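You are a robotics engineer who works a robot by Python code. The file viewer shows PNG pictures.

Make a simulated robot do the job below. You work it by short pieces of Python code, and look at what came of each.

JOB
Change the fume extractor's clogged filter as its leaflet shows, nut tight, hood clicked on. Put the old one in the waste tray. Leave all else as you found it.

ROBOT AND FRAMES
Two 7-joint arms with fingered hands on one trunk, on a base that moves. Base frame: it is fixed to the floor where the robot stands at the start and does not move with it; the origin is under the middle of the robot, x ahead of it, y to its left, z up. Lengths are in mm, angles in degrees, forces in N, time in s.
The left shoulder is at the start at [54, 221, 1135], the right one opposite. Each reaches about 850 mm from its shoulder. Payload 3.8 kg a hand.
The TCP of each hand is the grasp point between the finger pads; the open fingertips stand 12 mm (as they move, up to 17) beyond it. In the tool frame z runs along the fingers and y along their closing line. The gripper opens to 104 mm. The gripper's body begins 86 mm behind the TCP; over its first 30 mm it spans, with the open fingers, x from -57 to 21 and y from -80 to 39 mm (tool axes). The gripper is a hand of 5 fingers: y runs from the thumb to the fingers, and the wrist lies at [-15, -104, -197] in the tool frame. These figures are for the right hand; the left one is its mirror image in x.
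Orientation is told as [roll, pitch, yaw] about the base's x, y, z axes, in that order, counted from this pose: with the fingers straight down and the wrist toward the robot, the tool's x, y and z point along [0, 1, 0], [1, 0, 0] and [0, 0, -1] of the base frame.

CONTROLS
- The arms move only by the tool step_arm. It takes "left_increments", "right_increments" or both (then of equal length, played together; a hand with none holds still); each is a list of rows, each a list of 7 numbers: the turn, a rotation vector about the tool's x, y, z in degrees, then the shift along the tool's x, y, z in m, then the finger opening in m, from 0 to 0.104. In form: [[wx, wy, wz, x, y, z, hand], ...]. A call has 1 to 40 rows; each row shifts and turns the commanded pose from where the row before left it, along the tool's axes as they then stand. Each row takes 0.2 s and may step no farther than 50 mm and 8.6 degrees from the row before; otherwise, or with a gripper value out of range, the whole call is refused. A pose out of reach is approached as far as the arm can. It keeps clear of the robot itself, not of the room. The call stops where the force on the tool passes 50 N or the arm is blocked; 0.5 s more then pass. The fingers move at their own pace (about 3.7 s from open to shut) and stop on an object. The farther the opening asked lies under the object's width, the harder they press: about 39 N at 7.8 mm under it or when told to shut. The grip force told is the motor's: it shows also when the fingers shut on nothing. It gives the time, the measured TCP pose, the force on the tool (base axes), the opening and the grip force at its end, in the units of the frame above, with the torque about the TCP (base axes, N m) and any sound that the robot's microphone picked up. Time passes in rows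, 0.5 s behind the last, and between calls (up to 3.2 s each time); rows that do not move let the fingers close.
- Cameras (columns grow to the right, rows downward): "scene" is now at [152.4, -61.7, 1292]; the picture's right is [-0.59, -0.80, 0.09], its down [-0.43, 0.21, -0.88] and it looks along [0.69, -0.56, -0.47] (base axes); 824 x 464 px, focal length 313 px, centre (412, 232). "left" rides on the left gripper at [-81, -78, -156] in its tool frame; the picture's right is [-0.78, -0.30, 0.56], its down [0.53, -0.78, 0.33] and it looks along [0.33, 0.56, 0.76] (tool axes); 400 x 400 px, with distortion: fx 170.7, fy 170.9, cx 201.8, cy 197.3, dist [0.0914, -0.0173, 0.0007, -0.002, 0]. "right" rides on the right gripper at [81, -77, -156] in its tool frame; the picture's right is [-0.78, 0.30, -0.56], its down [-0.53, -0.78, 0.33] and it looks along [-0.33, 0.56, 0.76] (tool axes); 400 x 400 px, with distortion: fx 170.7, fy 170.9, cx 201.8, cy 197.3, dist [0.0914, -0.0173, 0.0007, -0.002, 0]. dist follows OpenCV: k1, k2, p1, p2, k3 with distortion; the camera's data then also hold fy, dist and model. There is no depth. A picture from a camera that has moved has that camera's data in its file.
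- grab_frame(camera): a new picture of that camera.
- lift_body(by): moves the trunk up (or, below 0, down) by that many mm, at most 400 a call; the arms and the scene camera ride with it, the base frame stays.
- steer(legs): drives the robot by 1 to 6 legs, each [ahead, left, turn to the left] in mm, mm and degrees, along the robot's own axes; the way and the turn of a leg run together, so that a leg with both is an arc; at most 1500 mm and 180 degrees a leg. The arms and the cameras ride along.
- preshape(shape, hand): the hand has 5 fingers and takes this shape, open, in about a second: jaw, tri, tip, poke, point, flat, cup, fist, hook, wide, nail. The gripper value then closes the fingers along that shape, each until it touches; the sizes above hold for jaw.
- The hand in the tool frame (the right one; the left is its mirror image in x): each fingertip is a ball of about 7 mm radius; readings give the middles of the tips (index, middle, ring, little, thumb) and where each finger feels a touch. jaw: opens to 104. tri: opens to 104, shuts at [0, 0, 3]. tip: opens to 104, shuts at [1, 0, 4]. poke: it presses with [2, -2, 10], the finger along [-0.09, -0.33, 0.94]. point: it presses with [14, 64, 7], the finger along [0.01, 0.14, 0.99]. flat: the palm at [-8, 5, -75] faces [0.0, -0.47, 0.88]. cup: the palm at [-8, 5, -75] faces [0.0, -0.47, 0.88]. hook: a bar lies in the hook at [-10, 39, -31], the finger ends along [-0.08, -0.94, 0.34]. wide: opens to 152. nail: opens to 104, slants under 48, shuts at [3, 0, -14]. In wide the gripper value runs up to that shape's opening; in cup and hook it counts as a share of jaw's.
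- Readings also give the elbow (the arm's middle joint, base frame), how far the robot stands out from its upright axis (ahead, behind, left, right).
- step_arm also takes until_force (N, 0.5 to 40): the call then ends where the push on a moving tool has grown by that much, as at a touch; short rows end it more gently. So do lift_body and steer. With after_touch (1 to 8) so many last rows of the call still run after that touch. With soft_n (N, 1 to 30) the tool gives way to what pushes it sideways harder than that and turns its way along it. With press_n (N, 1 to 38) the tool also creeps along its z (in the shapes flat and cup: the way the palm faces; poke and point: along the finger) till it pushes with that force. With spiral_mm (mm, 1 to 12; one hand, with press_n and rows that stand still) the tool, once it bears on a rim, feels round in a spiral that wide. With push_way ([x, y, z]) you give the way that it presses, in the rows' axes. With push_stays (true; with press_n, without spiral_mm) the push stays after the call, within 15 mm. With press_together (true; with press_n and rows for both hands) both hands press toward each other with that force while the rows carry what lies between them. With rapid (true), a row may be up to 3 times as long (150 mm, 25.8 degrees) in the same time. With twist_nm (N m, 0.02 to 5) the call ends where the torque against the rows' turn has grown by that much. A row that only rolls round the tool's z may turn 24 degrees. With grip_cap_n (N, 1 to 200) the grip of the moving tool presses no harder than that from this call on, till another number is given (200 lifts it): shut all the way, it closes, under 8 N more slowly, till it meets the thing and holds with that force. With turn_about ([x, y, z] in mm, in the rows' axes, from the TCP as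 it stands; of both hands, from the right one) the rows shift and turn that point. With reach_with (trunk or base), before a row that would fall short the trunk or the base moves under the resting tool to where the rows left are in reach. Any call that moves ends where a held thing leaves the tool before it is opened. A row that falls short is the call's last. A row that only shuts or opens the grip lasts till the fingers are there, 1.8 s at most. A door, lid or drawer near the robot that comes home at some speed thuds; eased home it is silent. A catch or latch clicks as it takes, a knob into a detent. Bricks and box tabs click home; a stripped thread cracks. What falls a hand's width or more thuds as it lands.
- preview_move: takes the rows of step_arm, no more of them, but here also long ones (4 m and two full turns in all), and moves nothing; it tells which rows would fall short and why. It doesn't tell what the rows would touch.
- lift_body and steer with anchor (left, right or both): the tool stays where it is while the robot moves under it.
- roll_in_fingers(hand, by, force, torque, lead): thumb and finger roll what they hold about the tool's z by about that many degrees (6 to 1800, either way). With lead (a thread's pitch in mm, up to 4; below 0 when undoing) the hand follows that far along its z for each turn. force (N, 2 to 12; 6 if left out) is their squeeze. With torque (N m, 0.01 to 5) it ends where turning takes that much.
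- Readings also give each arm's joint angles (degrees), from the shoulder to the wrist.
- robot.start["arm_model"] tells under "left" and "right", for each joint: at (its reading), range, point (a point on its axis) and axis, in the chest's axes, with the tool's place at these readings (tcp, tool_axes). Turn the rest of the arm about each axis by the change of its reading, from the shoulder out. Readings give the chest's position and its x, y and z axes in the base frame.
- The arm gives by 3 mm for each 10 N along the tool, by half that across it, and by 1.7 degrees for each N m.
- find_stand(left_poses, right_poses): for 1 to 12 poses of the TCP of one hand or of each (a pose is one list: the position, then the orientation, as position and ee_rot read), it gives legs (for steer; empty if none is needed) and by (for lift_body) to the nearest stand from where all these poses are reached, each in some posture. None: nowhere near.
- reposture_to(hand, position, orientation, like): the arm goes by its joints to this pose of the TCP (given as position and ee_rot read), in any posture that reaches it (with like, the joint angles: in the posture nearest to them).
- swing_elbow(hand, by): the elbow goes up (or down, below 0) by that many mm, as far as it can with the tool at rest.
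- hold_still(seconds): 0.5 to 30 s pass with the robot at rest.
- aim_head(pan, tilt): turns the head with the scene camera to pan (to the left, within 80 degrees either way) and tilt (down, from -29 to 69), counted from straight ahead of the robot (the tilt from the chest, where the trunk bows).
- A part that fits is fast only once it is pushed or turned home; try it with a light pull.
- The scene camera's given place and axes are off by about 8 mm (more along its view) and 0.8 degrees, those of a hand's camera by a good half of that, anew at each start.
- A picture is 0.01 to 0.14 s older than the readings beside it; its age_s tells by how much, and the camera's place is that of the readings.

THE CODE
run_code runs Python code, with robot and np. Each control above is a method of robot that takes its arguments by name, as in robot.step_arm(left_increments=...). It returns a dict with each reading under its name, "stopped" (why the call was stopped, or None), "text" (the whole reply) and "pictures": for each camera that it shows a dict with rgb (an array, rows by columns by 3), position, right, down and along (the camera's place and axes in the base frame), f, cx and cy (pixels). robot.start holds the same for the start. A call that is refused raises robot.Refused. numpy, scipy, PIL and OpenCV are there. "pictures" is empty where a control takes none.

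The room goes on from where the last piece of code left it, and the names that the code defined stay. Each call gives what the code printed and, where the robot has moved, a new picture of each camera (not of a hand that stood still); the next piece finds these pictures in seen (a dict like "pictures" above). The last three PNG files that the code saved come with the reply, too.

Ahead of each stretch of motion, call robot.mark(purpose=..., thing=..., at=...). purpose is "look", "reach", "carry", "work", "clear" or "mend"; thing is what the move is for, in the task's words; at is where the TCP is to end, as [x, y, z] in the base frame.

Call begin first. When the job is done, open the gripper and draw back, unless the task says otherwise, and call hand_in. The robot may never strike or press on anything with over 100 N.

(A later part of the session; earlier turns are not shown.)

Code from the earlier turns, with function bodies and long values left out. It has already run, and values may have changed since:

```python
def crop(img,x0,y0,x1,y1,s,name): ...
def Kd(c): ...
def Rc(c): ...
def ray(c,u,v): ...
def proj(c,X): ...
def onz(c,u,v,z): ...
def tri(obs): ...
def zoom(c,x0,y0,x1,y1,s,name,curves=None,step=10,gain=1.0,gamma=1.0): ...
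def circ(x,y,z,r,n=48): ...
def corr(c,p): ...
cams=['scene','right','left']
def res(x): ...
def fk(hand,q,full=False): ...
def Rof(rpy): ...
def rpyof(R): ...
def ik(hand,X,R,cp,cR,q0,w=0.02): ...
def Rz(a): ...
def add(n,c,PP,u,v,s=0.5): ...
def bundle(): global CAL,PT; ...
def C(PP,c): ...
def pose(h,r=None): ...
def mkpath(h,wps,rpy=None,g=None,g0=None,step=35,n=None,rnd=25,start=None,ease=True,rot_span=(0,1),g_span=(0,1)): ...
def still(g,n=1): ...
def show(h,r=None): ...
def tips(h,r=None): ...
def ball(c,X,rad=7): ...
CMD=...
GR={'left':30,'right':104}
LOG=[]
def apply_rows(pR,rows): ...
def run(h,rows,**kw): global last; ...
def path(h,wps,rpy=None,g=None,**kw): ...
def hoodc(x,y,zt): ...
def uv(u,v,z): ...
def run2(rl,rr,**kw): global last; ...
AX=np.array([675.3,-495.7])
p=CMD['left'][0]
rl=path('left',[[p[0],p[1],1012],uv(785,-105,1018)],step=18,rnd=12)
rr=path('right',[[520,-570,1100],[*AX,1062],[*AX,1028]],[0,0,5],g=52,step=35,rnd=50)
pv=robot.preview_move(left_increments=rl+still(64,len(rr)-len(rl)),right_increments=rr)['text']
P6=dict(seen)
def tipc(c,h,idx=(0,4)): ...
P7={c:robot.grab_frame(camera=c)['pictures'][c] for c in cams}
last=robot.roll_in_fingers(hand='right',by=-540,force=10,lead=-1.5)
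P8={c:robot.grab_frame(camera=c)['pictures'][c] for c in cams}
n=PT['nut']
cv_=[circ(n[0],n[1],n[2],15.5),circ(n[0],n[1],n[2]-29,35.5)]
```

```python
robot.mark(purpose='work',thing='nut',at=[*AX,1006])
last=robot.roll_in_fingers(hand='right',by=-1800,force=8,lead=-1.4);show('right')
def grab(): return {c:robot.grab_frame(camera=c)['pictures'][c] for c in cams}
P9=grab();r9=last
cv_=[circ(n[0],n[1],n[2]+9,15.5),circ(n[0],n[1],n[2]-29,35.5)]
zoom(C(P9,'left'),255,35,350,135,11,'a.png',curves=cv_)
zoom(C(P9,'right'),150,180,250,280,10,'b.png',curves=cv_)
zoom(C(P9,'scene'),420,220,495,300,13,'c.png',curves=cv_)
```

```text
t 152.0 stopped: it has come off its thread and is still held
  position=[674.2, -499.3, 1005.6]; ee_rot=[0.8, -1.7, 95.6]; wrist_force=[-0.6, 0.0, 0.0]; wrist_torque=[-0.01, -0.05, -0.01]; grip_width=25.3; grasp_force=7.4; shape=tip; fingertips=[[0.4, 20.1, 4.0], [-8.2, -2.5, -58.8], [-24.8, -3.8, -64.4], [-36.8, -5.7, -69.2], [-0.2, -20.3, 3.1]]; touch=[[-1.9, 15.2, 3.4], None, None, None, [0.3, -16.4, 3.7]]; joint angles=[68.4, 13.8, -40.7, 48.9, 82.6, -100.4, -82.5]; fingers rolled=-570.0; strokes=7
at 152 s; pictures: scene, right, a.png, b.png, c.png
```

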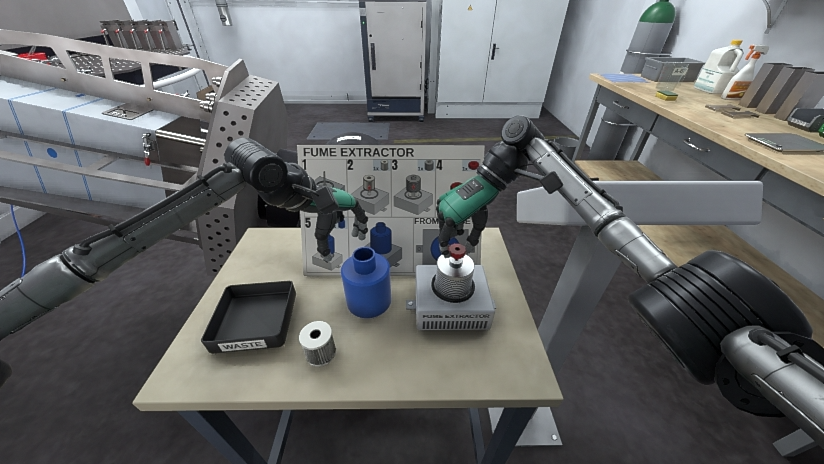

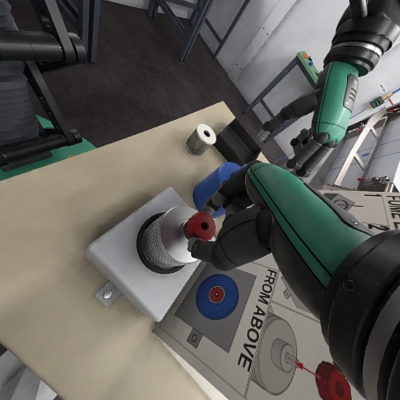

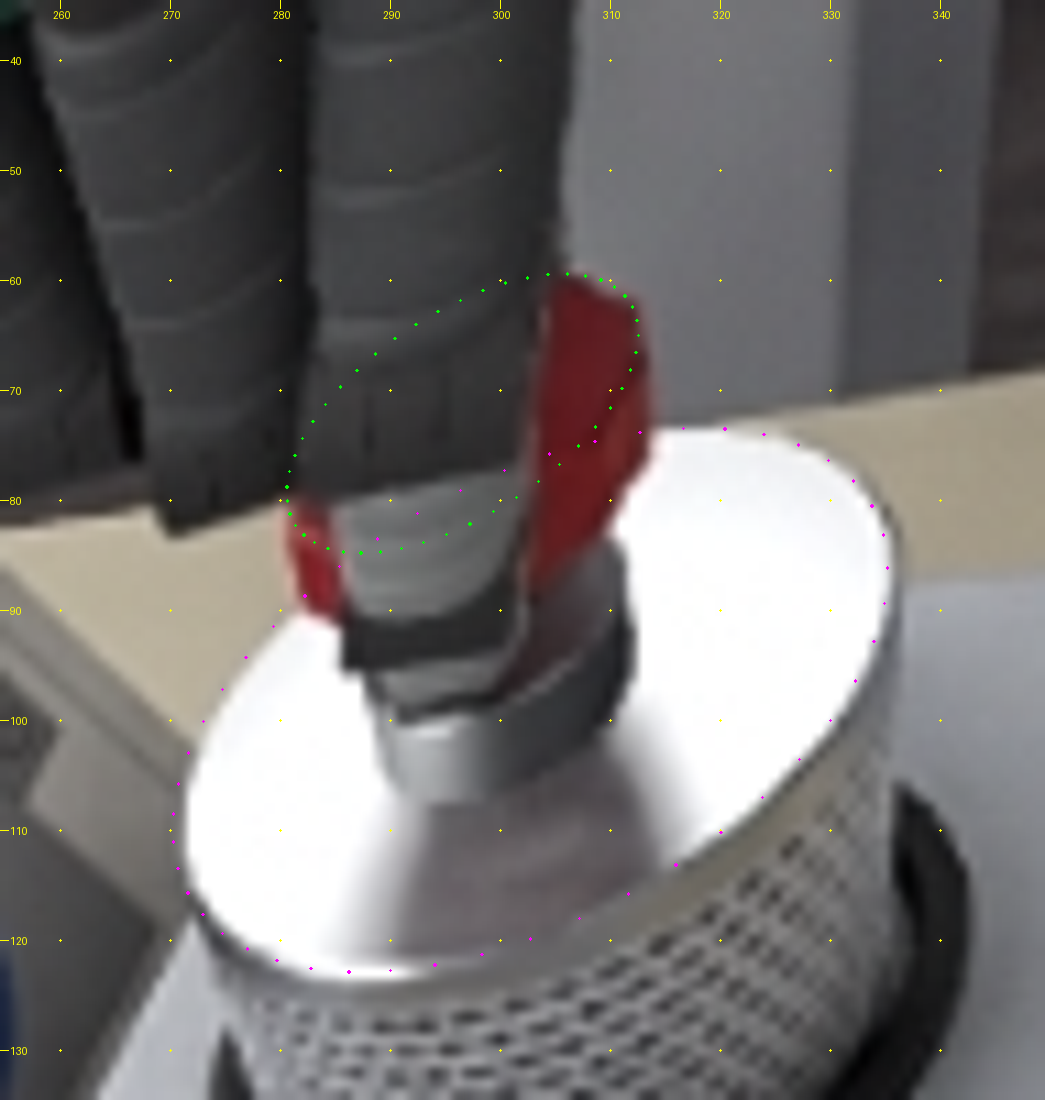

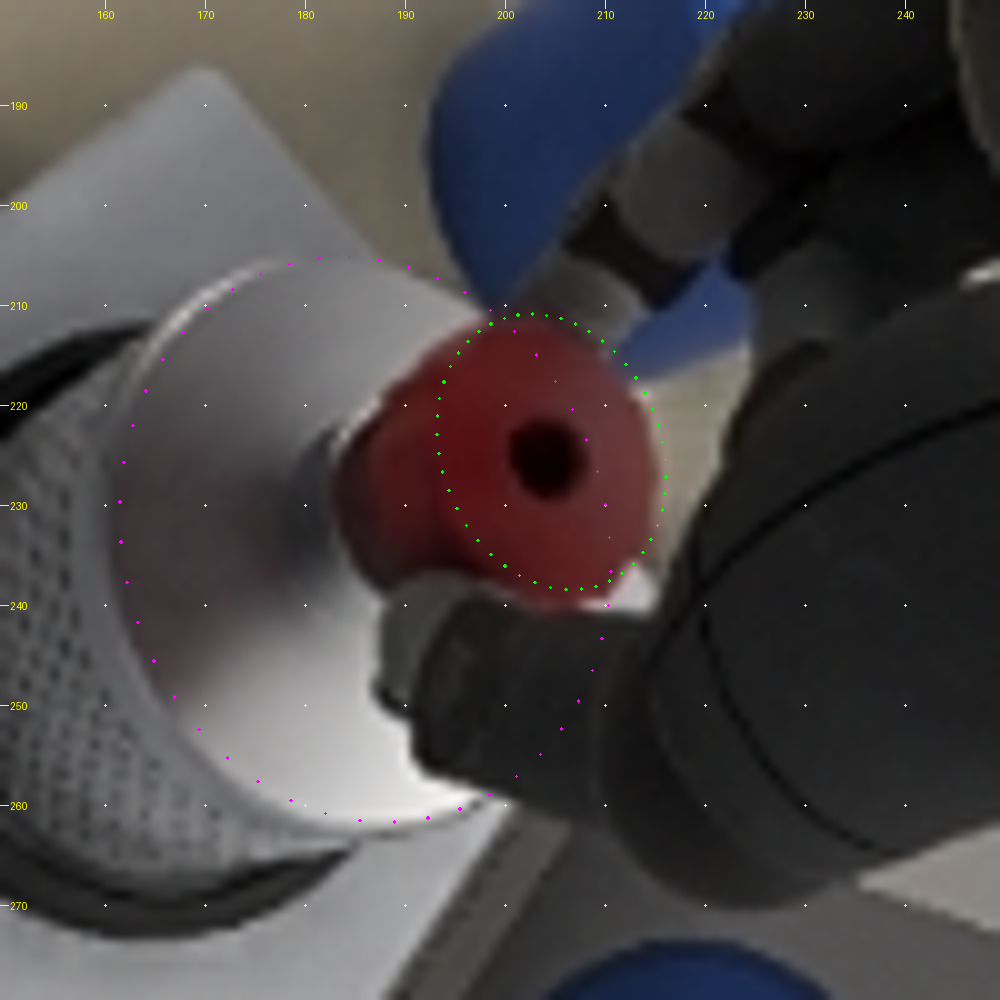

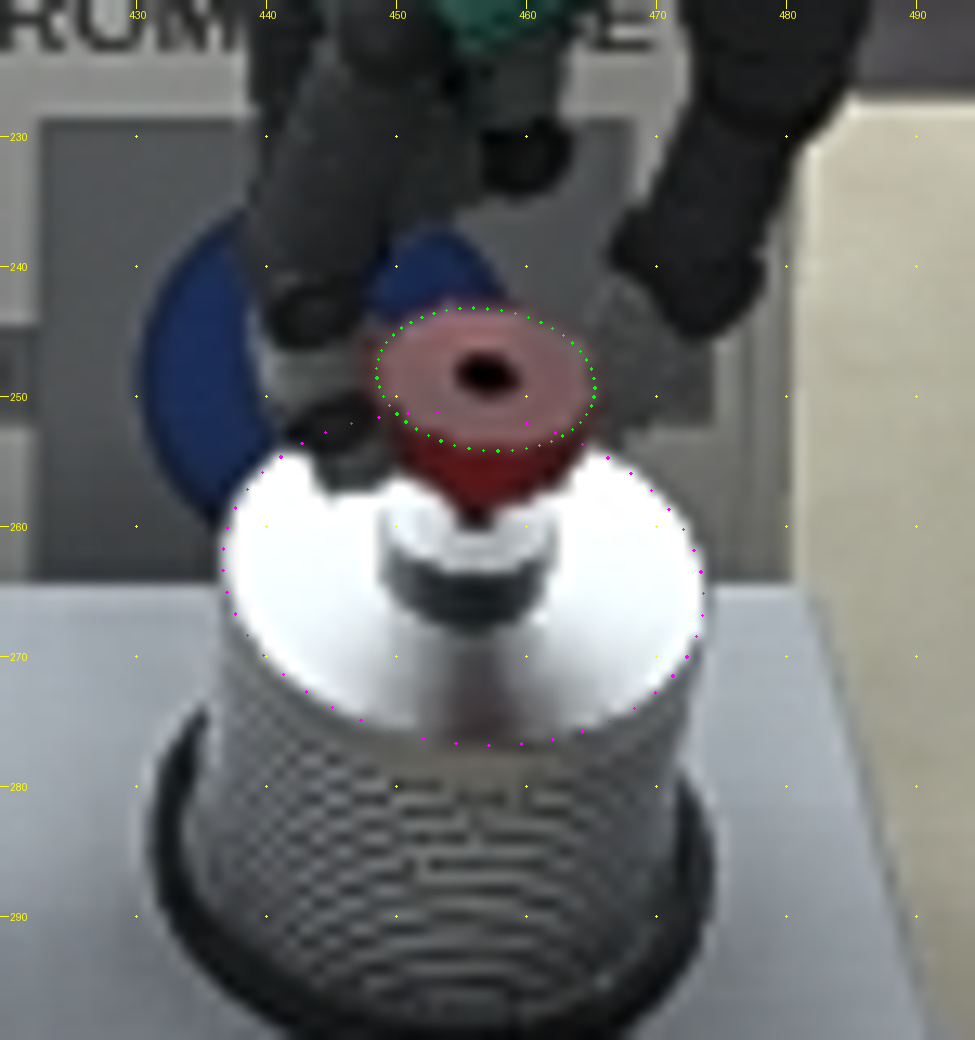

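```python
CMD['right']=pose('right');GR['right']=0
NUT_OFF=CMD['right']
RW=uv(660,-440,940)
robot.mark(purpose='carry',thing='nut',at=RW.tolist())
p=CMD['right'][0]
run('right',path('right',[[p[0],p[1],1030]],n=4),grip_cap_n=9)
if not last['stopped'] and last['right_grip_width']>20:
    rr=path('right',[uv(700,-395,1032),RW],[0,0,30],step=22,rnd=50)
    rl=still(70,4)+path('left',[uv(780,-200,1030),[*AX,1030],[*AX,1005]],g=98,g0=70,step=25,rnd=25)
    N=max(len(rl),len(rr))
    pv=robot.preview_move(left_increments=rl+still(98,N-len(rl)),right_increments=rr+still(0,N-len(rr)))['text'];print(pv)
    if 'every row is in reach' in pv:
        robot.mark(purpose='reach',thing='filter cover',at=[*AX,960])
        run2(rl,rr)
```

```text
t 153.1 stopped: None
  position=[673.9, -498.8, 1031.1]; ee_rot=[0.8, -1.7, 95.6]; wrist_force=[0.0, 0.8, 0.1]; wrist_torque=[0.01, 0.02, 0.01]; grip_width=25.3; grasp_force=8.8; shape=tip; fingertips=[[1.0, 19.4, 4.2], [-8.2, -2.5, -58.8], [-24.8, -3.8, -64.4], [-36.8, -5.7, -69.2], [-0.6, -21.4, 3.3]]; touch=[[-0.4, 15.3, 4.1], None, None, None, [1.5, -16.5, 3.2]]; joint angles=[70.0, 14.1, -39.9, 50.2, 83.2, -102.4, -80.4]; right joints allow a turn about the tool's z of=[230.0, -20.0]
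  cmd [ 674.2 -499.3 1030. ] [ 0.8 -1.7 95.6] meas-cmd [-0.3  0.5  1.1]
every row is in reach
left fingertips at the last pose, as now bent (base frame): [[692.0, -531.0, 1001.0], [706.0, -520.0, 1001.0], [689.0, -474.0, 1060.0], [697.0, -466.0, 1067.0], [649.0, -465.0, 1002.0]]
right fingertips at the last pose, as now bent (base frame): [[548.0, -579.0, 937.0], [534.0, -597.0, 999.0], [541.0, -613.0, 1005.0], [545.0, -624.0, 1010.0], [514.0, -600.0, 937.0]]
t 156.8 stopped: None
  position=[674.2, -495.3, 1004.2]; ee_rot=[0.2, -0.1, -50.4]; wrist_force=[0.8, 0.1, 0.0]; wrist_torque=[0.02, 0.0, -0.02]; grip_width=96.0; grasp_force=0.2; shape=tri; fingertips=[[-8.3, 55.2, 3.7], [9.5, 56.1, 3.9], [25.4, -6.8, -54.5], [36.9, -7.8, -62.5], [-0.2, -56.0, 3.1]]; joint angles=[69.9, 12.8, -67.8, 80.5, 48.9, -67.9, 26.0]; left joints allow a turn about the tool's z of=[70.0, -90.0]; right joints allow a turn about the tool's z of=[90.0, -180.0]
  cmd [ 675.3 -495.7 1005. ] [  0.   0. -50.] meas-cmd [-1.1  0.4 -0.8]
t 156.8 stopped: None
  position=[532.4, -589.4, 940.5]; ee_rot=[0.2, 0.0, 30.2]; wrist_force=[-0.2, 1.4, 0.2]; wrist_torque=[0.0, 0.02, -0.04]; grip_width=26.2; grasp_force=4.0; shape=tip; fingertips=[[-0.1, 19.8, 3.6], [-8.2, -3.2, -56.2], [-25.1, -5.2, -62.8], [-36.0, -5.9, -68.9], [1.1, -21.8, 2.8]]; touch=[[-0.7, 15.2, 3.3], None, None, None, [2.3, -15.6, 3.4]]; joint angles=[15.4, 53.2, -18.5, 117.0, 63.8, -66.9, -11.8]; left joints allow a turn about the tool's z of=[70.0, -90.0]; right joints allow a turn about the tool's z of=[90.0, -180.0]
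  cmd [ 530.9 -589.4  940. ] [ 0.  0. 30.] meas-cmd [ 1.5 -0.   0.5]
at 157 s; pictures: scene, right, left
```

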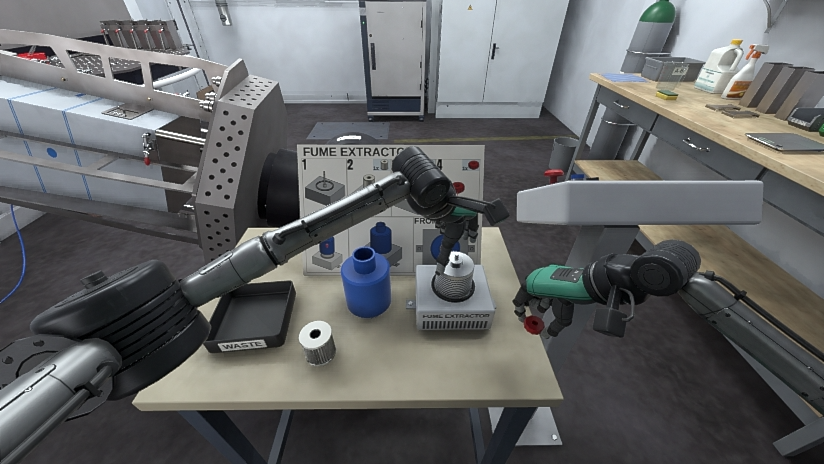

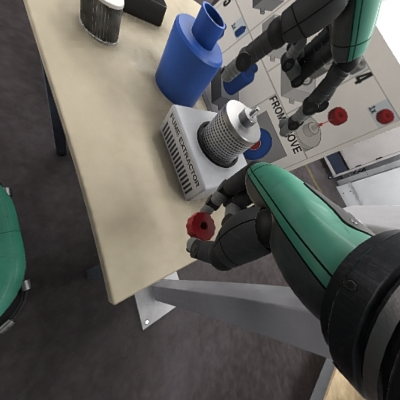

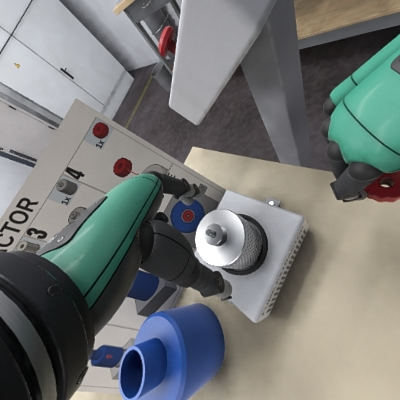

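```python
P10=dict(seen);r10=last
cv_=[circ(*AX,995,4,16),circ(*AX,969,35.5),circ(*AX,985.5,12.5,24),np.array([PT[k] for k in PT])]
zoom(C(P10,'left'),165,175,305,310,8,'a.png',curves=cv_)
zoom(C(P10,'right'),165,85,300,265,7,'b.png',curves=cv_)
zoom(C(P10,'scene'),420,235,560,345,9,'c.png',curves=cv_)
```

```text
at 157 s; pictures: a.png, b.png, c.png
```

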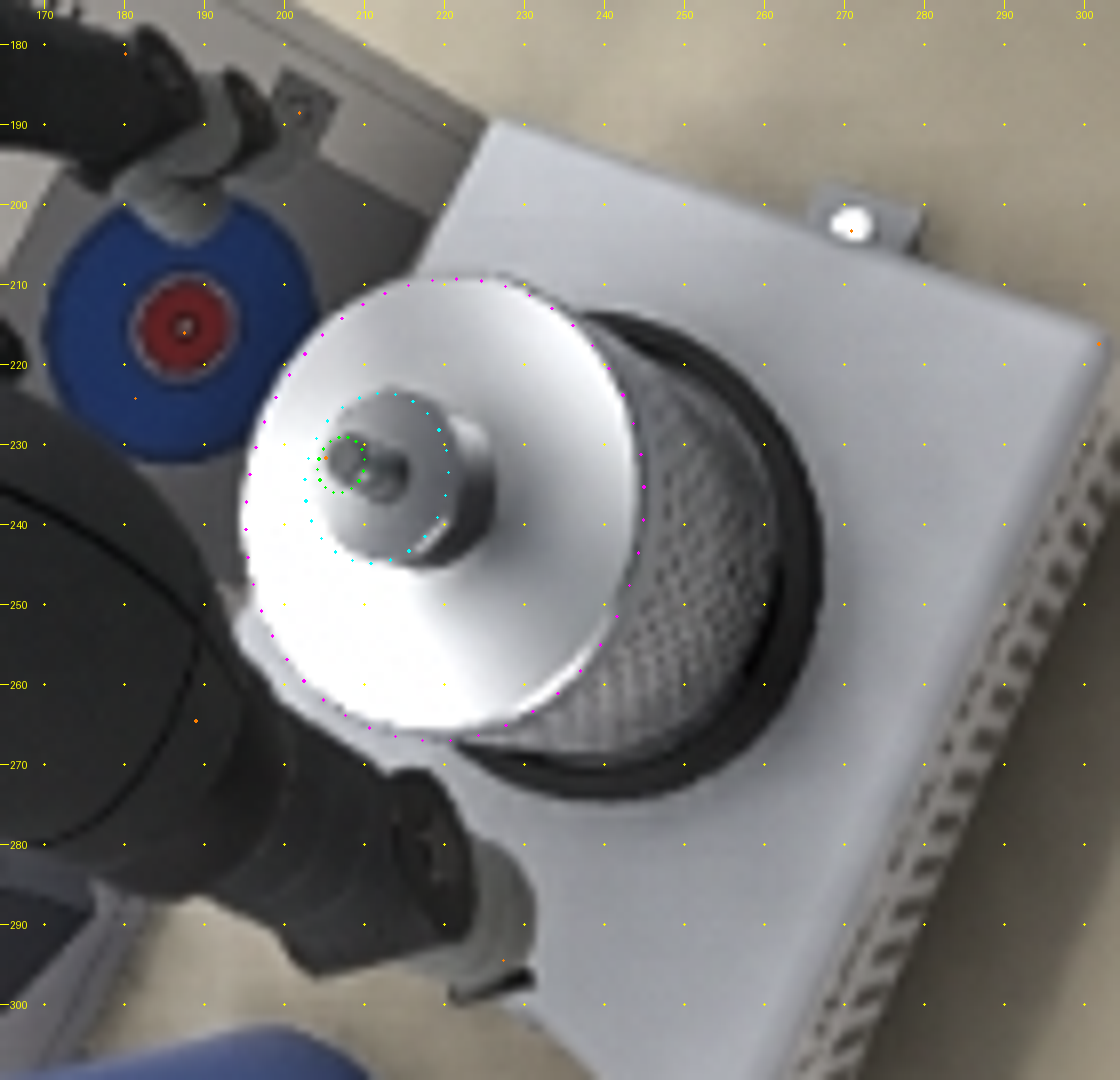

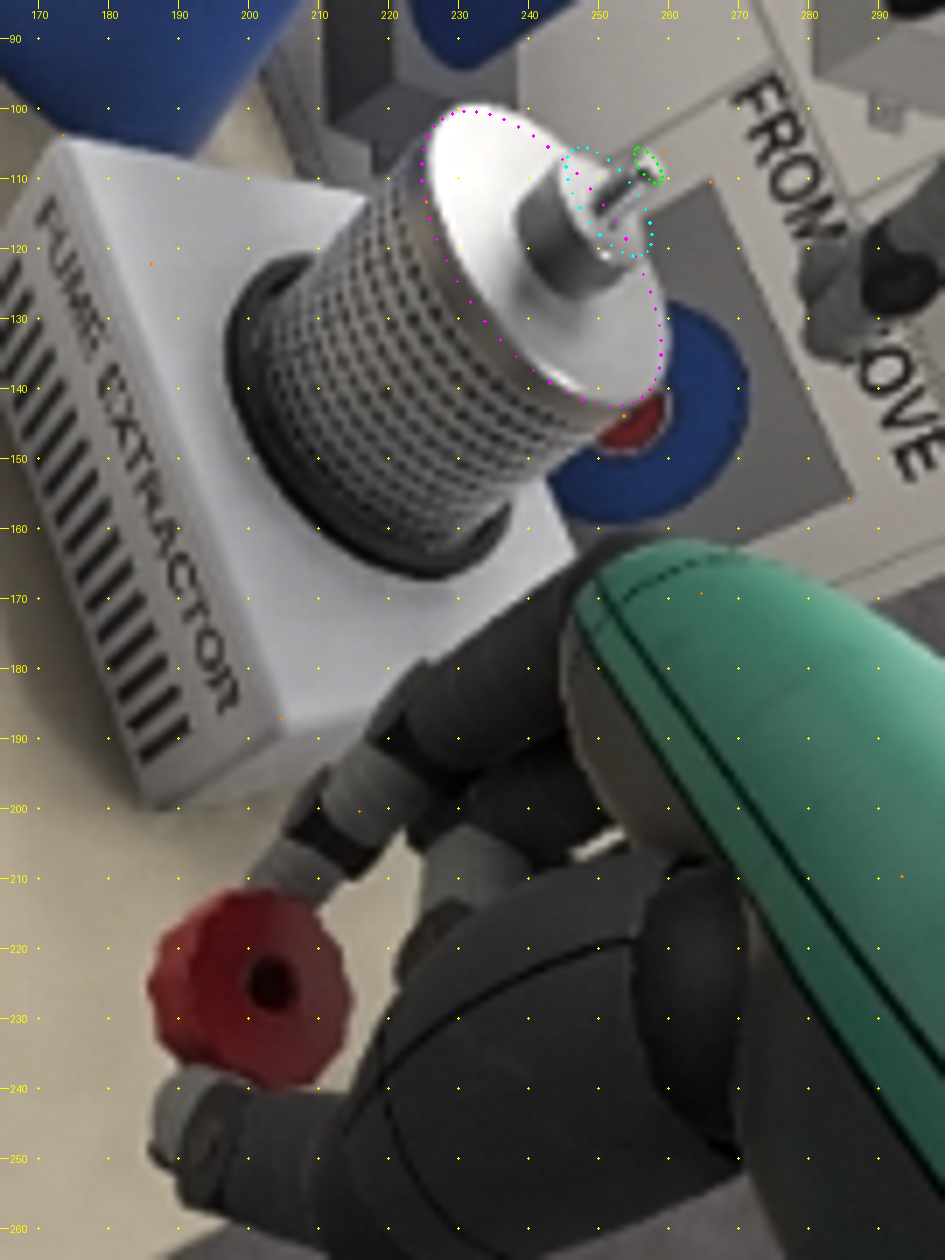

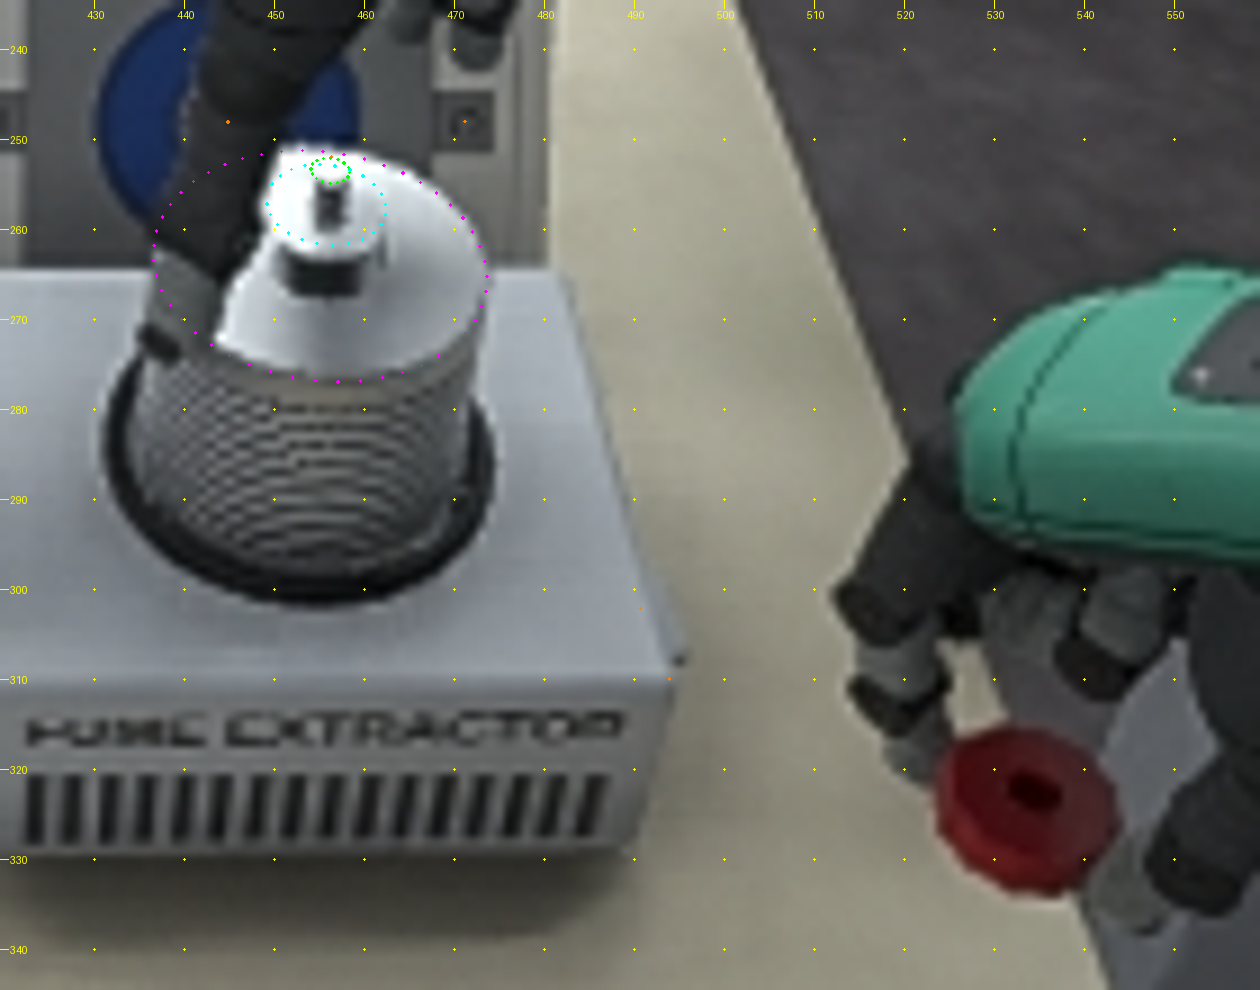

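```python
robot.mark(purpose='reach',thing='filter cover',at=[*AX,958])
run('left',path('left',[[*AX,958]],g=86,step=15,g_span=(0.3,1))+still(58,1)+still(58,1))
print(last['right_grasp_force'],last['right_grip_width'])
COV_ON=CMD['left']
```

```text
t 159.9 stopped: None
  position=[675.4, -495.3, 958.0]; ee_rot=[0.2, -0.1, -50.4]; wrist_force=[2.6, -1.1, 0.4]; mean force=[0.77, -0.47, 0.23]; wrist_torque=[0.0, 0.02, -0.01]; grip_width=60.0; grasp_force=6.5; shape=tri; fingertips=[[-9.3, 39.8, 4.3], [9.1, 40.5, 4.0], [24.4, -7.0, -62.3], [36.0, -7.6, -70.0], [0.3, -40.2, 3.0]]; touch=[[-7.9, 36.0, 4.1], [6.9, 35.1, 3.9], None, None, [-0.3, -34.2, 3.1]]; joint angles=[65.9, 12.5, -69.6, 78.2, 45.8, -63.3, 25.7]; left joints allow a turn about the tool's z of=[70.0, -90.0]
  cmd [ 675.3 -495.7  958. ] [  0.   0. -50.] meas-cmd [0.1 0.4 0. ]
4.5 25.9
at 160 s; pictures: scene, left
```

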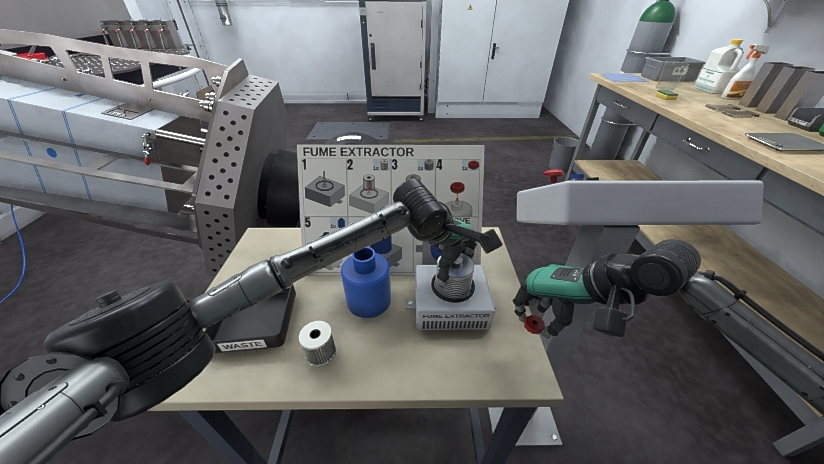

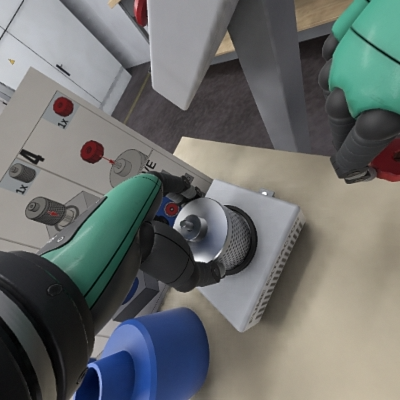

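```python
P11=grab()
CP=uv(645,-172,899)
robot.mark(purpose='carry',thing='filter cover',at=CP.tolist())
GR['left']=54
rows=still(54,1)+[[0,0,0,0,0,-d/1000,.054] for d in (2,4,6,8,10,12,14,14,14,12,8)]
run('left',rows)
P12=grab()
zoom(C(P12,'left'),150,175,305,310,8,'a.png',curves=[circ(*AX,969+104,35.5)])
zoom(C(P12,'right'),165,20,340,200,7,'b.png',curves=[circ(*AX,969+104,35.5),circ(*AX,908+104,35.5),circ(*AX,967,28)])
zoom(C(P11,'left'),150,175,305,310,8,'c.png',curves=[circ(*AX,969,35.5)])
```

```text
t 163.0 stopped: None
  position=[675.9, -495.4, 1060.9]; ee_rot=[0.3, -0.1, -50.5]; wrist_force=[0.3, 0.0, -1.2]; wrist_torque=[0.02, 0.01, 0.03]; grip_width=54.9; grasp_force=29.7; shape=tri; fingertips=[[-8.8, 39.4, 4.2], [8.6, 38.1, 4.0], [24.8, -3.7, -64.1], [37.1, -5.9, -69.4], [0.0, -38.9, 3.5]]; touch=[[-8.7, 34.9, 3.5], [7.0, 34.2, 4.4], None, None, [-0.7, -34.8, 2.4]]; joint angles=[74.4, 12.1, -64.7, 81.2, 52.1, -73.5, 25.4]; left joints allow a turn about the tool's z of=[70.0, -100.0]
  cmd [ 675.3 -495.7 1062. ] [  0.   0. -50.] meas-cmd [ 0.6  0.3 -1.1]
at 163 s; pictures: scene, left, a.png, b.png, c.png
```

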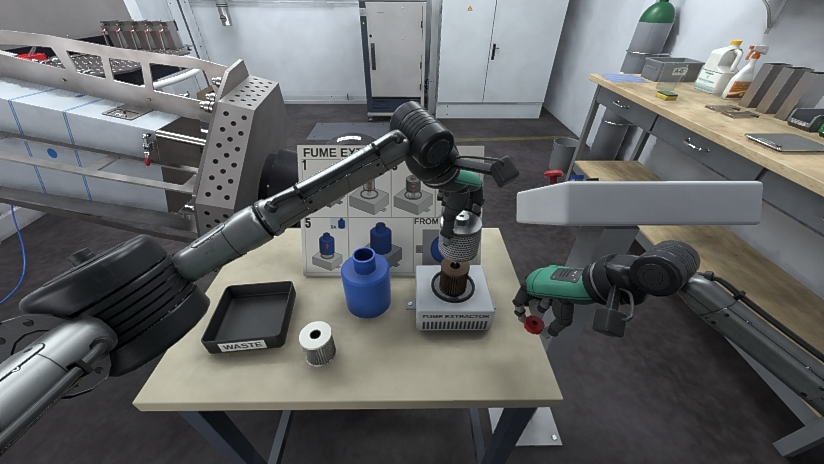

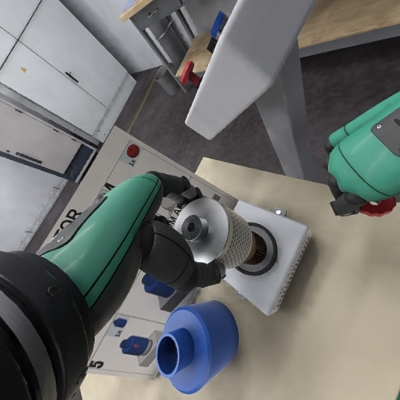

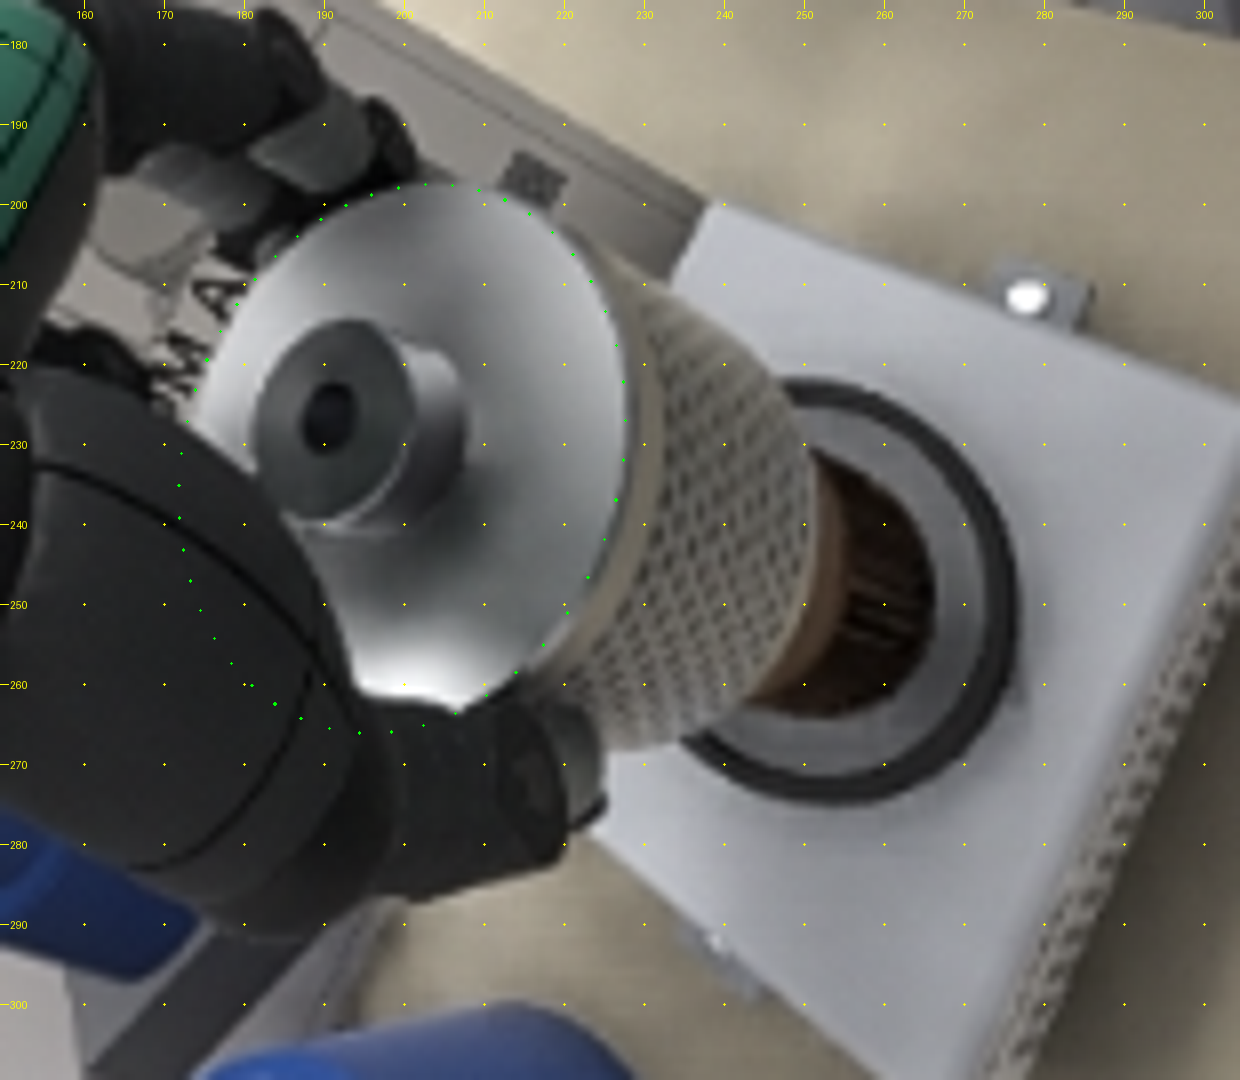

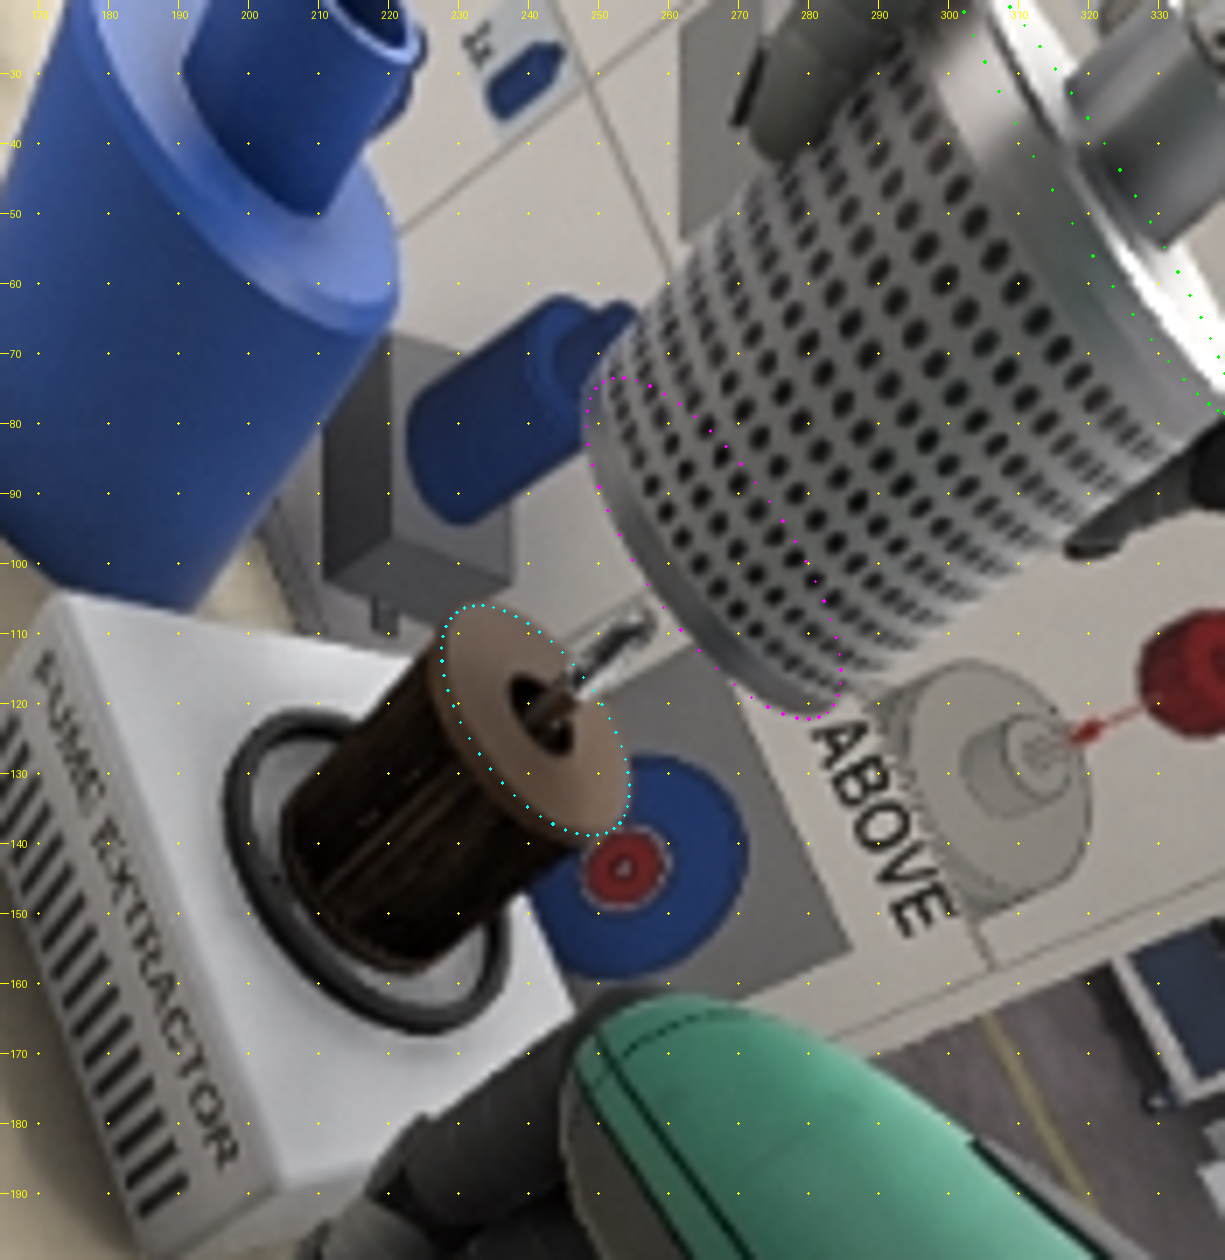

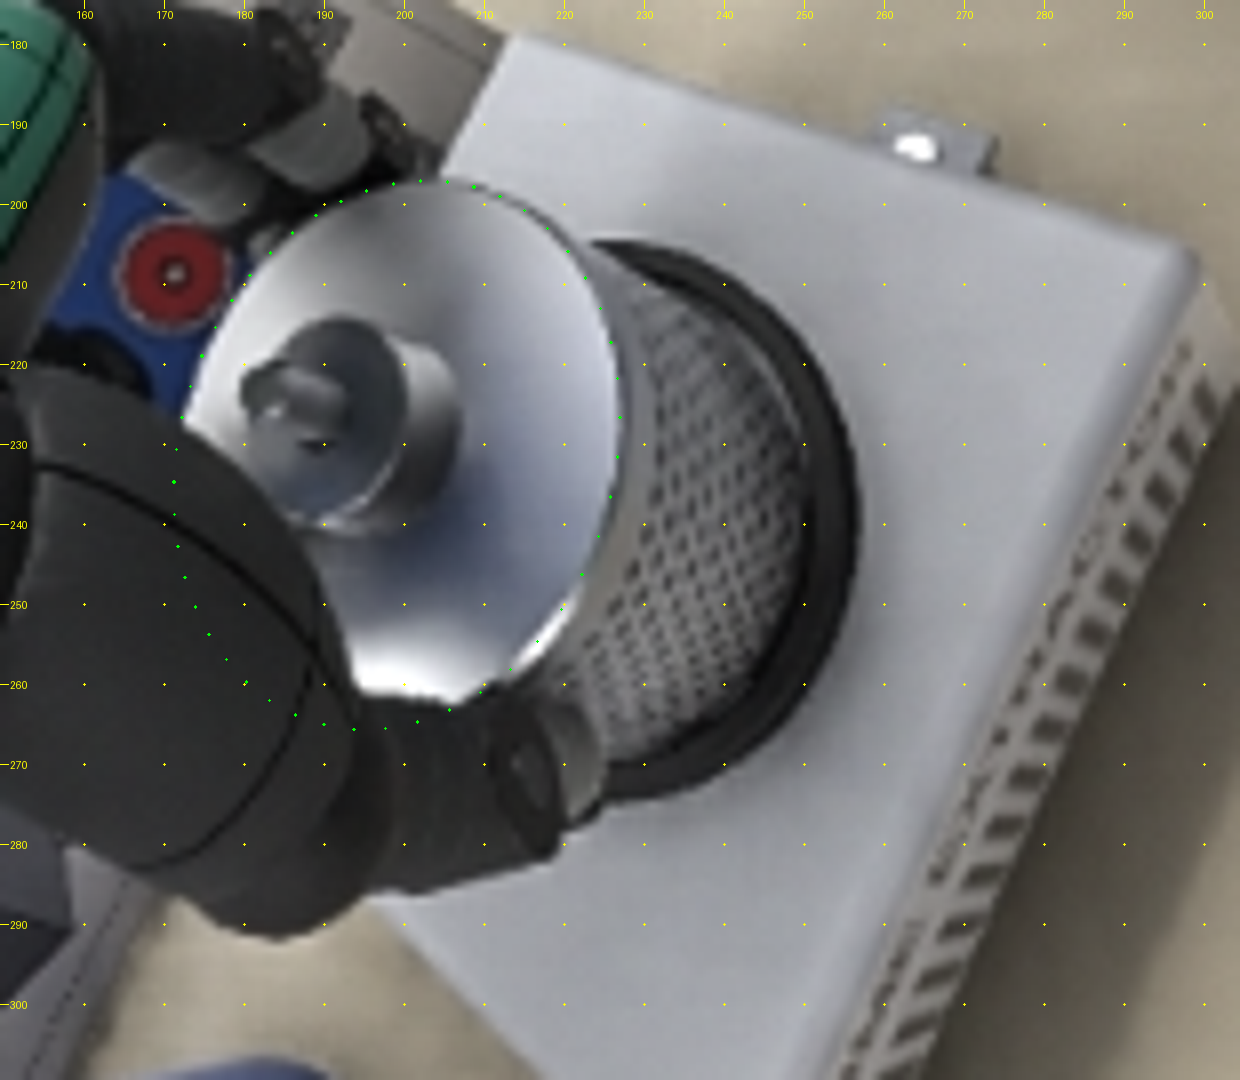

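```python
def lower(h,z,step=2.5,f=3,**kw):
    p,R=CMD[h];n=int(np.ceil(abs(p[2]-z)/step))
    run(h,path(h,[[p[0],p[1],z]],n=n,ease=False),until_force=f,**kw)
    if last['stopped']: CMD[h]=(np.array([p[0],p[1],pose(h)[0][2]]),R)
    return last['stopped']
run('left',path('left',[uv(725,-258,1062),[CP[0],CP[1],975],[CP[0],CP[1],908]],step=25,rnd=45))
if not last['stopped']: lower('left',890)
```

```text
t 166.3 stopped: None
  position=[582.3, -325.1, 907.2]; ee_rot=[0.2, -0.1, -50.5]; wrist_force=[0.0, -0.6, -0.7]; wrist_torque=[0.01, -0.04, 0.01]; grip_width=61.7; grasp_force=37.9; shape=tri; fingertips=[[-8.8, 39.4, 4.2], [7.9, 38.3, 4.3], [25.3, -4.9, -65.3], [37.0, -5.8, -71.8], [-0.5, -40.1, 3.4]]; touch=[[-7.8, 35.5, 3.6], [7.5, 34.4, 3.6], None, None, [0.2, -35.4, 2.9]]; joint angles=[47.8, 47.8, -67.8, 119.2, 39.0, -60.4, 33.5]; left joints allow a turn about the tool's z of=[200.0, -130.0]
  cmd [ 582.5 -326.   908. ] [  0.   0. -50.] meas-cmd [-0.2  0.9 -0.8]
t 168.3 stopped: stopped in row 7 (left hand): the force on the tool changed by as much as was asked; the commanded pose now lies on the row's line, as far along as the tool got
  position=[583.4, -325.3, 897.3]; ee_rot=[0.3, -0.2, -50.3]; wrist_force=[-0.8, -0.5, -1.2]; wrist_torque=[-0.05, -0.01, 0.02]; grip_width=52.7; grasp_force=27.8; shape=tri; fingertips=[[-8.8, 39.4, 4.2], [8.5, 37.8, 4.3], [26.3, -4.1, -65.8], [37.4, -4.9, -70.3], [0.2, -39.3, 2.3]]; touch=[[-8.1, 34.8, 3.5], [6.5, 33.9, 3.7], None, None, [-1.0, -35.2, 3.1]]; joint angles=[47.7, 47.6, -69.3, 118.0, 37.9, -58.7, 33.9]; left joints allow a turn about the tool's z of=[200.0, -80.0]; stopped in row 7 (left hand)=the force on the tool changed by as much as was asked; the commanded pose now lies on the row's line, as far along as the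 tool got
  cmd [ 583.4 -325.3  897.3] [  0.3  -0.2 -50.3] meas-cmd [0. 0. 0.]
at 168 s; pictures: scene, right, left
```

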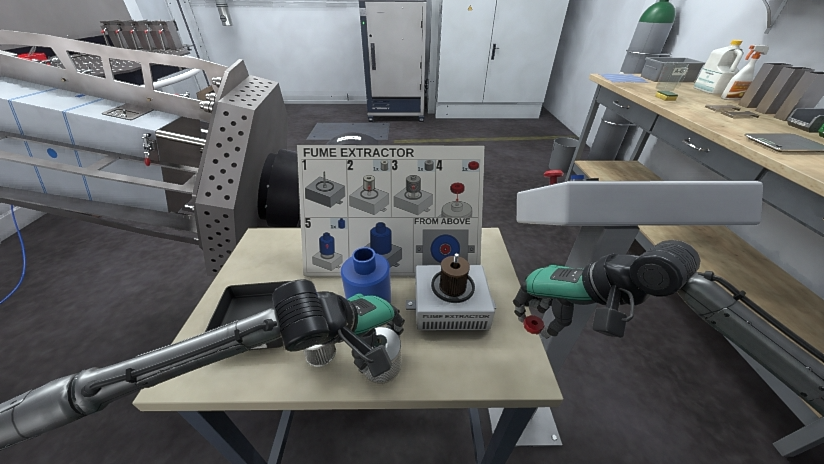

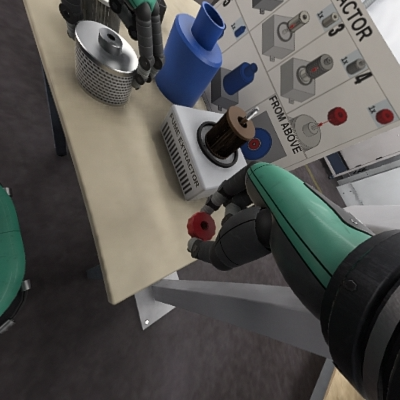

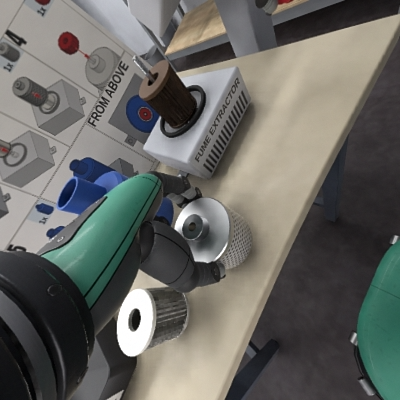

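```python
P13=dict(seen);COV_TAB=CMD['left']
robot.mark(purpose='clear',thing='filter cover',at=[CP[0],CP[1],960])
run('left',still(84,1))
robot.mark(purpose='reach',thing='old filter',at=[*AX,953])
if last['left_grip_width']>79:
    run('left',path('left',[[CP[0],CP[1],965],uv(690,-220,1024),[*AX,1026],[*AX,953]],g=76,step=24,rnd=25,g_span=(0.3,0.7)))
    P14=grab()
    if not last['stopped']: run('left',still(42,2))
FIL_ON=CMD['left']
P15=grab()
zoom(C(P14,'left'),150,175,305,310,7,'a.png',curves=[circ(*AX,966,28)])
zoom(C(P15,'left'),150,175,305,310,7,'b.png',curves=[circ(*AX,966,28)])
```

```text
t 169.8 stopped: None
  position=[583.5, -325.4, 897.0]; ee_rot=[0.1, 0.0, -50.4]; wrist_force=[0.7, 0.6, 0.0]; mean force=[-0.01, 0.14, -0.16]; wrist_torque=[0.01, -0.01, 0.03]; grip_width=84.3; grasp_force=0.0; shape=tri; fingertips=[[-9.5, 48.7, 3.8], [9.2, 48.5, 4.2], [23.4, -7.5, -56.7], [37.1, -8.4, -62.1], [-0.1, -49.6, 2.5]]; joint angles=[47.7, 47.5, -69.3, 117.9, 37.9, -58.7, 33.9]; left joints allow a turn about the tool's z of=[200.0, -80.0]
  cmd [ 582.5 -326.   897.3] [  0.   0. -50.] meas-cmd [ 1.   0.6 -0.3]
t 173.8 stopped: None
  position=[674.1, -495.4, 952.8]; ee_rot=[0.1, 0.0, -50.4]; wrist_force=[-0.3, 0.2, -0.4]; wrist_torque=[-0.04, 0.0, -0.05]; grip_width=76.5; grasp_force=0.1; shape=tri; fingertips=[[-8.5, 44.4, 3.2], [8.4, 44.8, 3.6], [25.3, -7.1, -55.4], [36.8, -9.4, -61.8], [0.4, -46.4, 2.6]]; joint angles=[64.6, 12.1, -68.9, 77.7, 44.8, -62.9, 25.1]; left joints allow a turn about the tool's z of=[70.0, -90.0]
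  cmd [ 675.3 -495.7  953. ] [  0.   0. -50.] meas-cmd [-1.2  0.3 -0.2]
t 175.4 stopped: None
  position=[673.8, -495.8, 952.3]; ee_rot=[0.2, -0.1, -50.3]; wrist_force=[1.7, -1.2, 0.0]; mean force=[0.42, -0.32, -0.09]; wrist_torque=[-0.04, -0.07, 0.0]; grip_width=41.9; grasp_force=6.7; shape=tri; fingertips=[[-9.6, 30.9, 3.9], [9.2, 29.8, 4.6], [24.9, -7.0, -62.9], [35.9, -6.9, -68.9], [0.5, -32.1, 3.7]]; touch=[[-8.8, 26.1, 4.5], [6.7, 25.1, 4.0], None, None, [-0.2, -26.5, 3.2]]; joint angles=[64.7, 12.1, -68.8, 77.7, 44.8, -62.9, 25.1]; left joints allow a turn about the tool's z of=[70.0, -90.0]
  cmd [ 675.3 -495.7  953. ] [  0.   0. -50.] meas-cmd [-1.5 -0.1 -0.7]
at 175 s; pictures: scene, left, a.png, b.png
```

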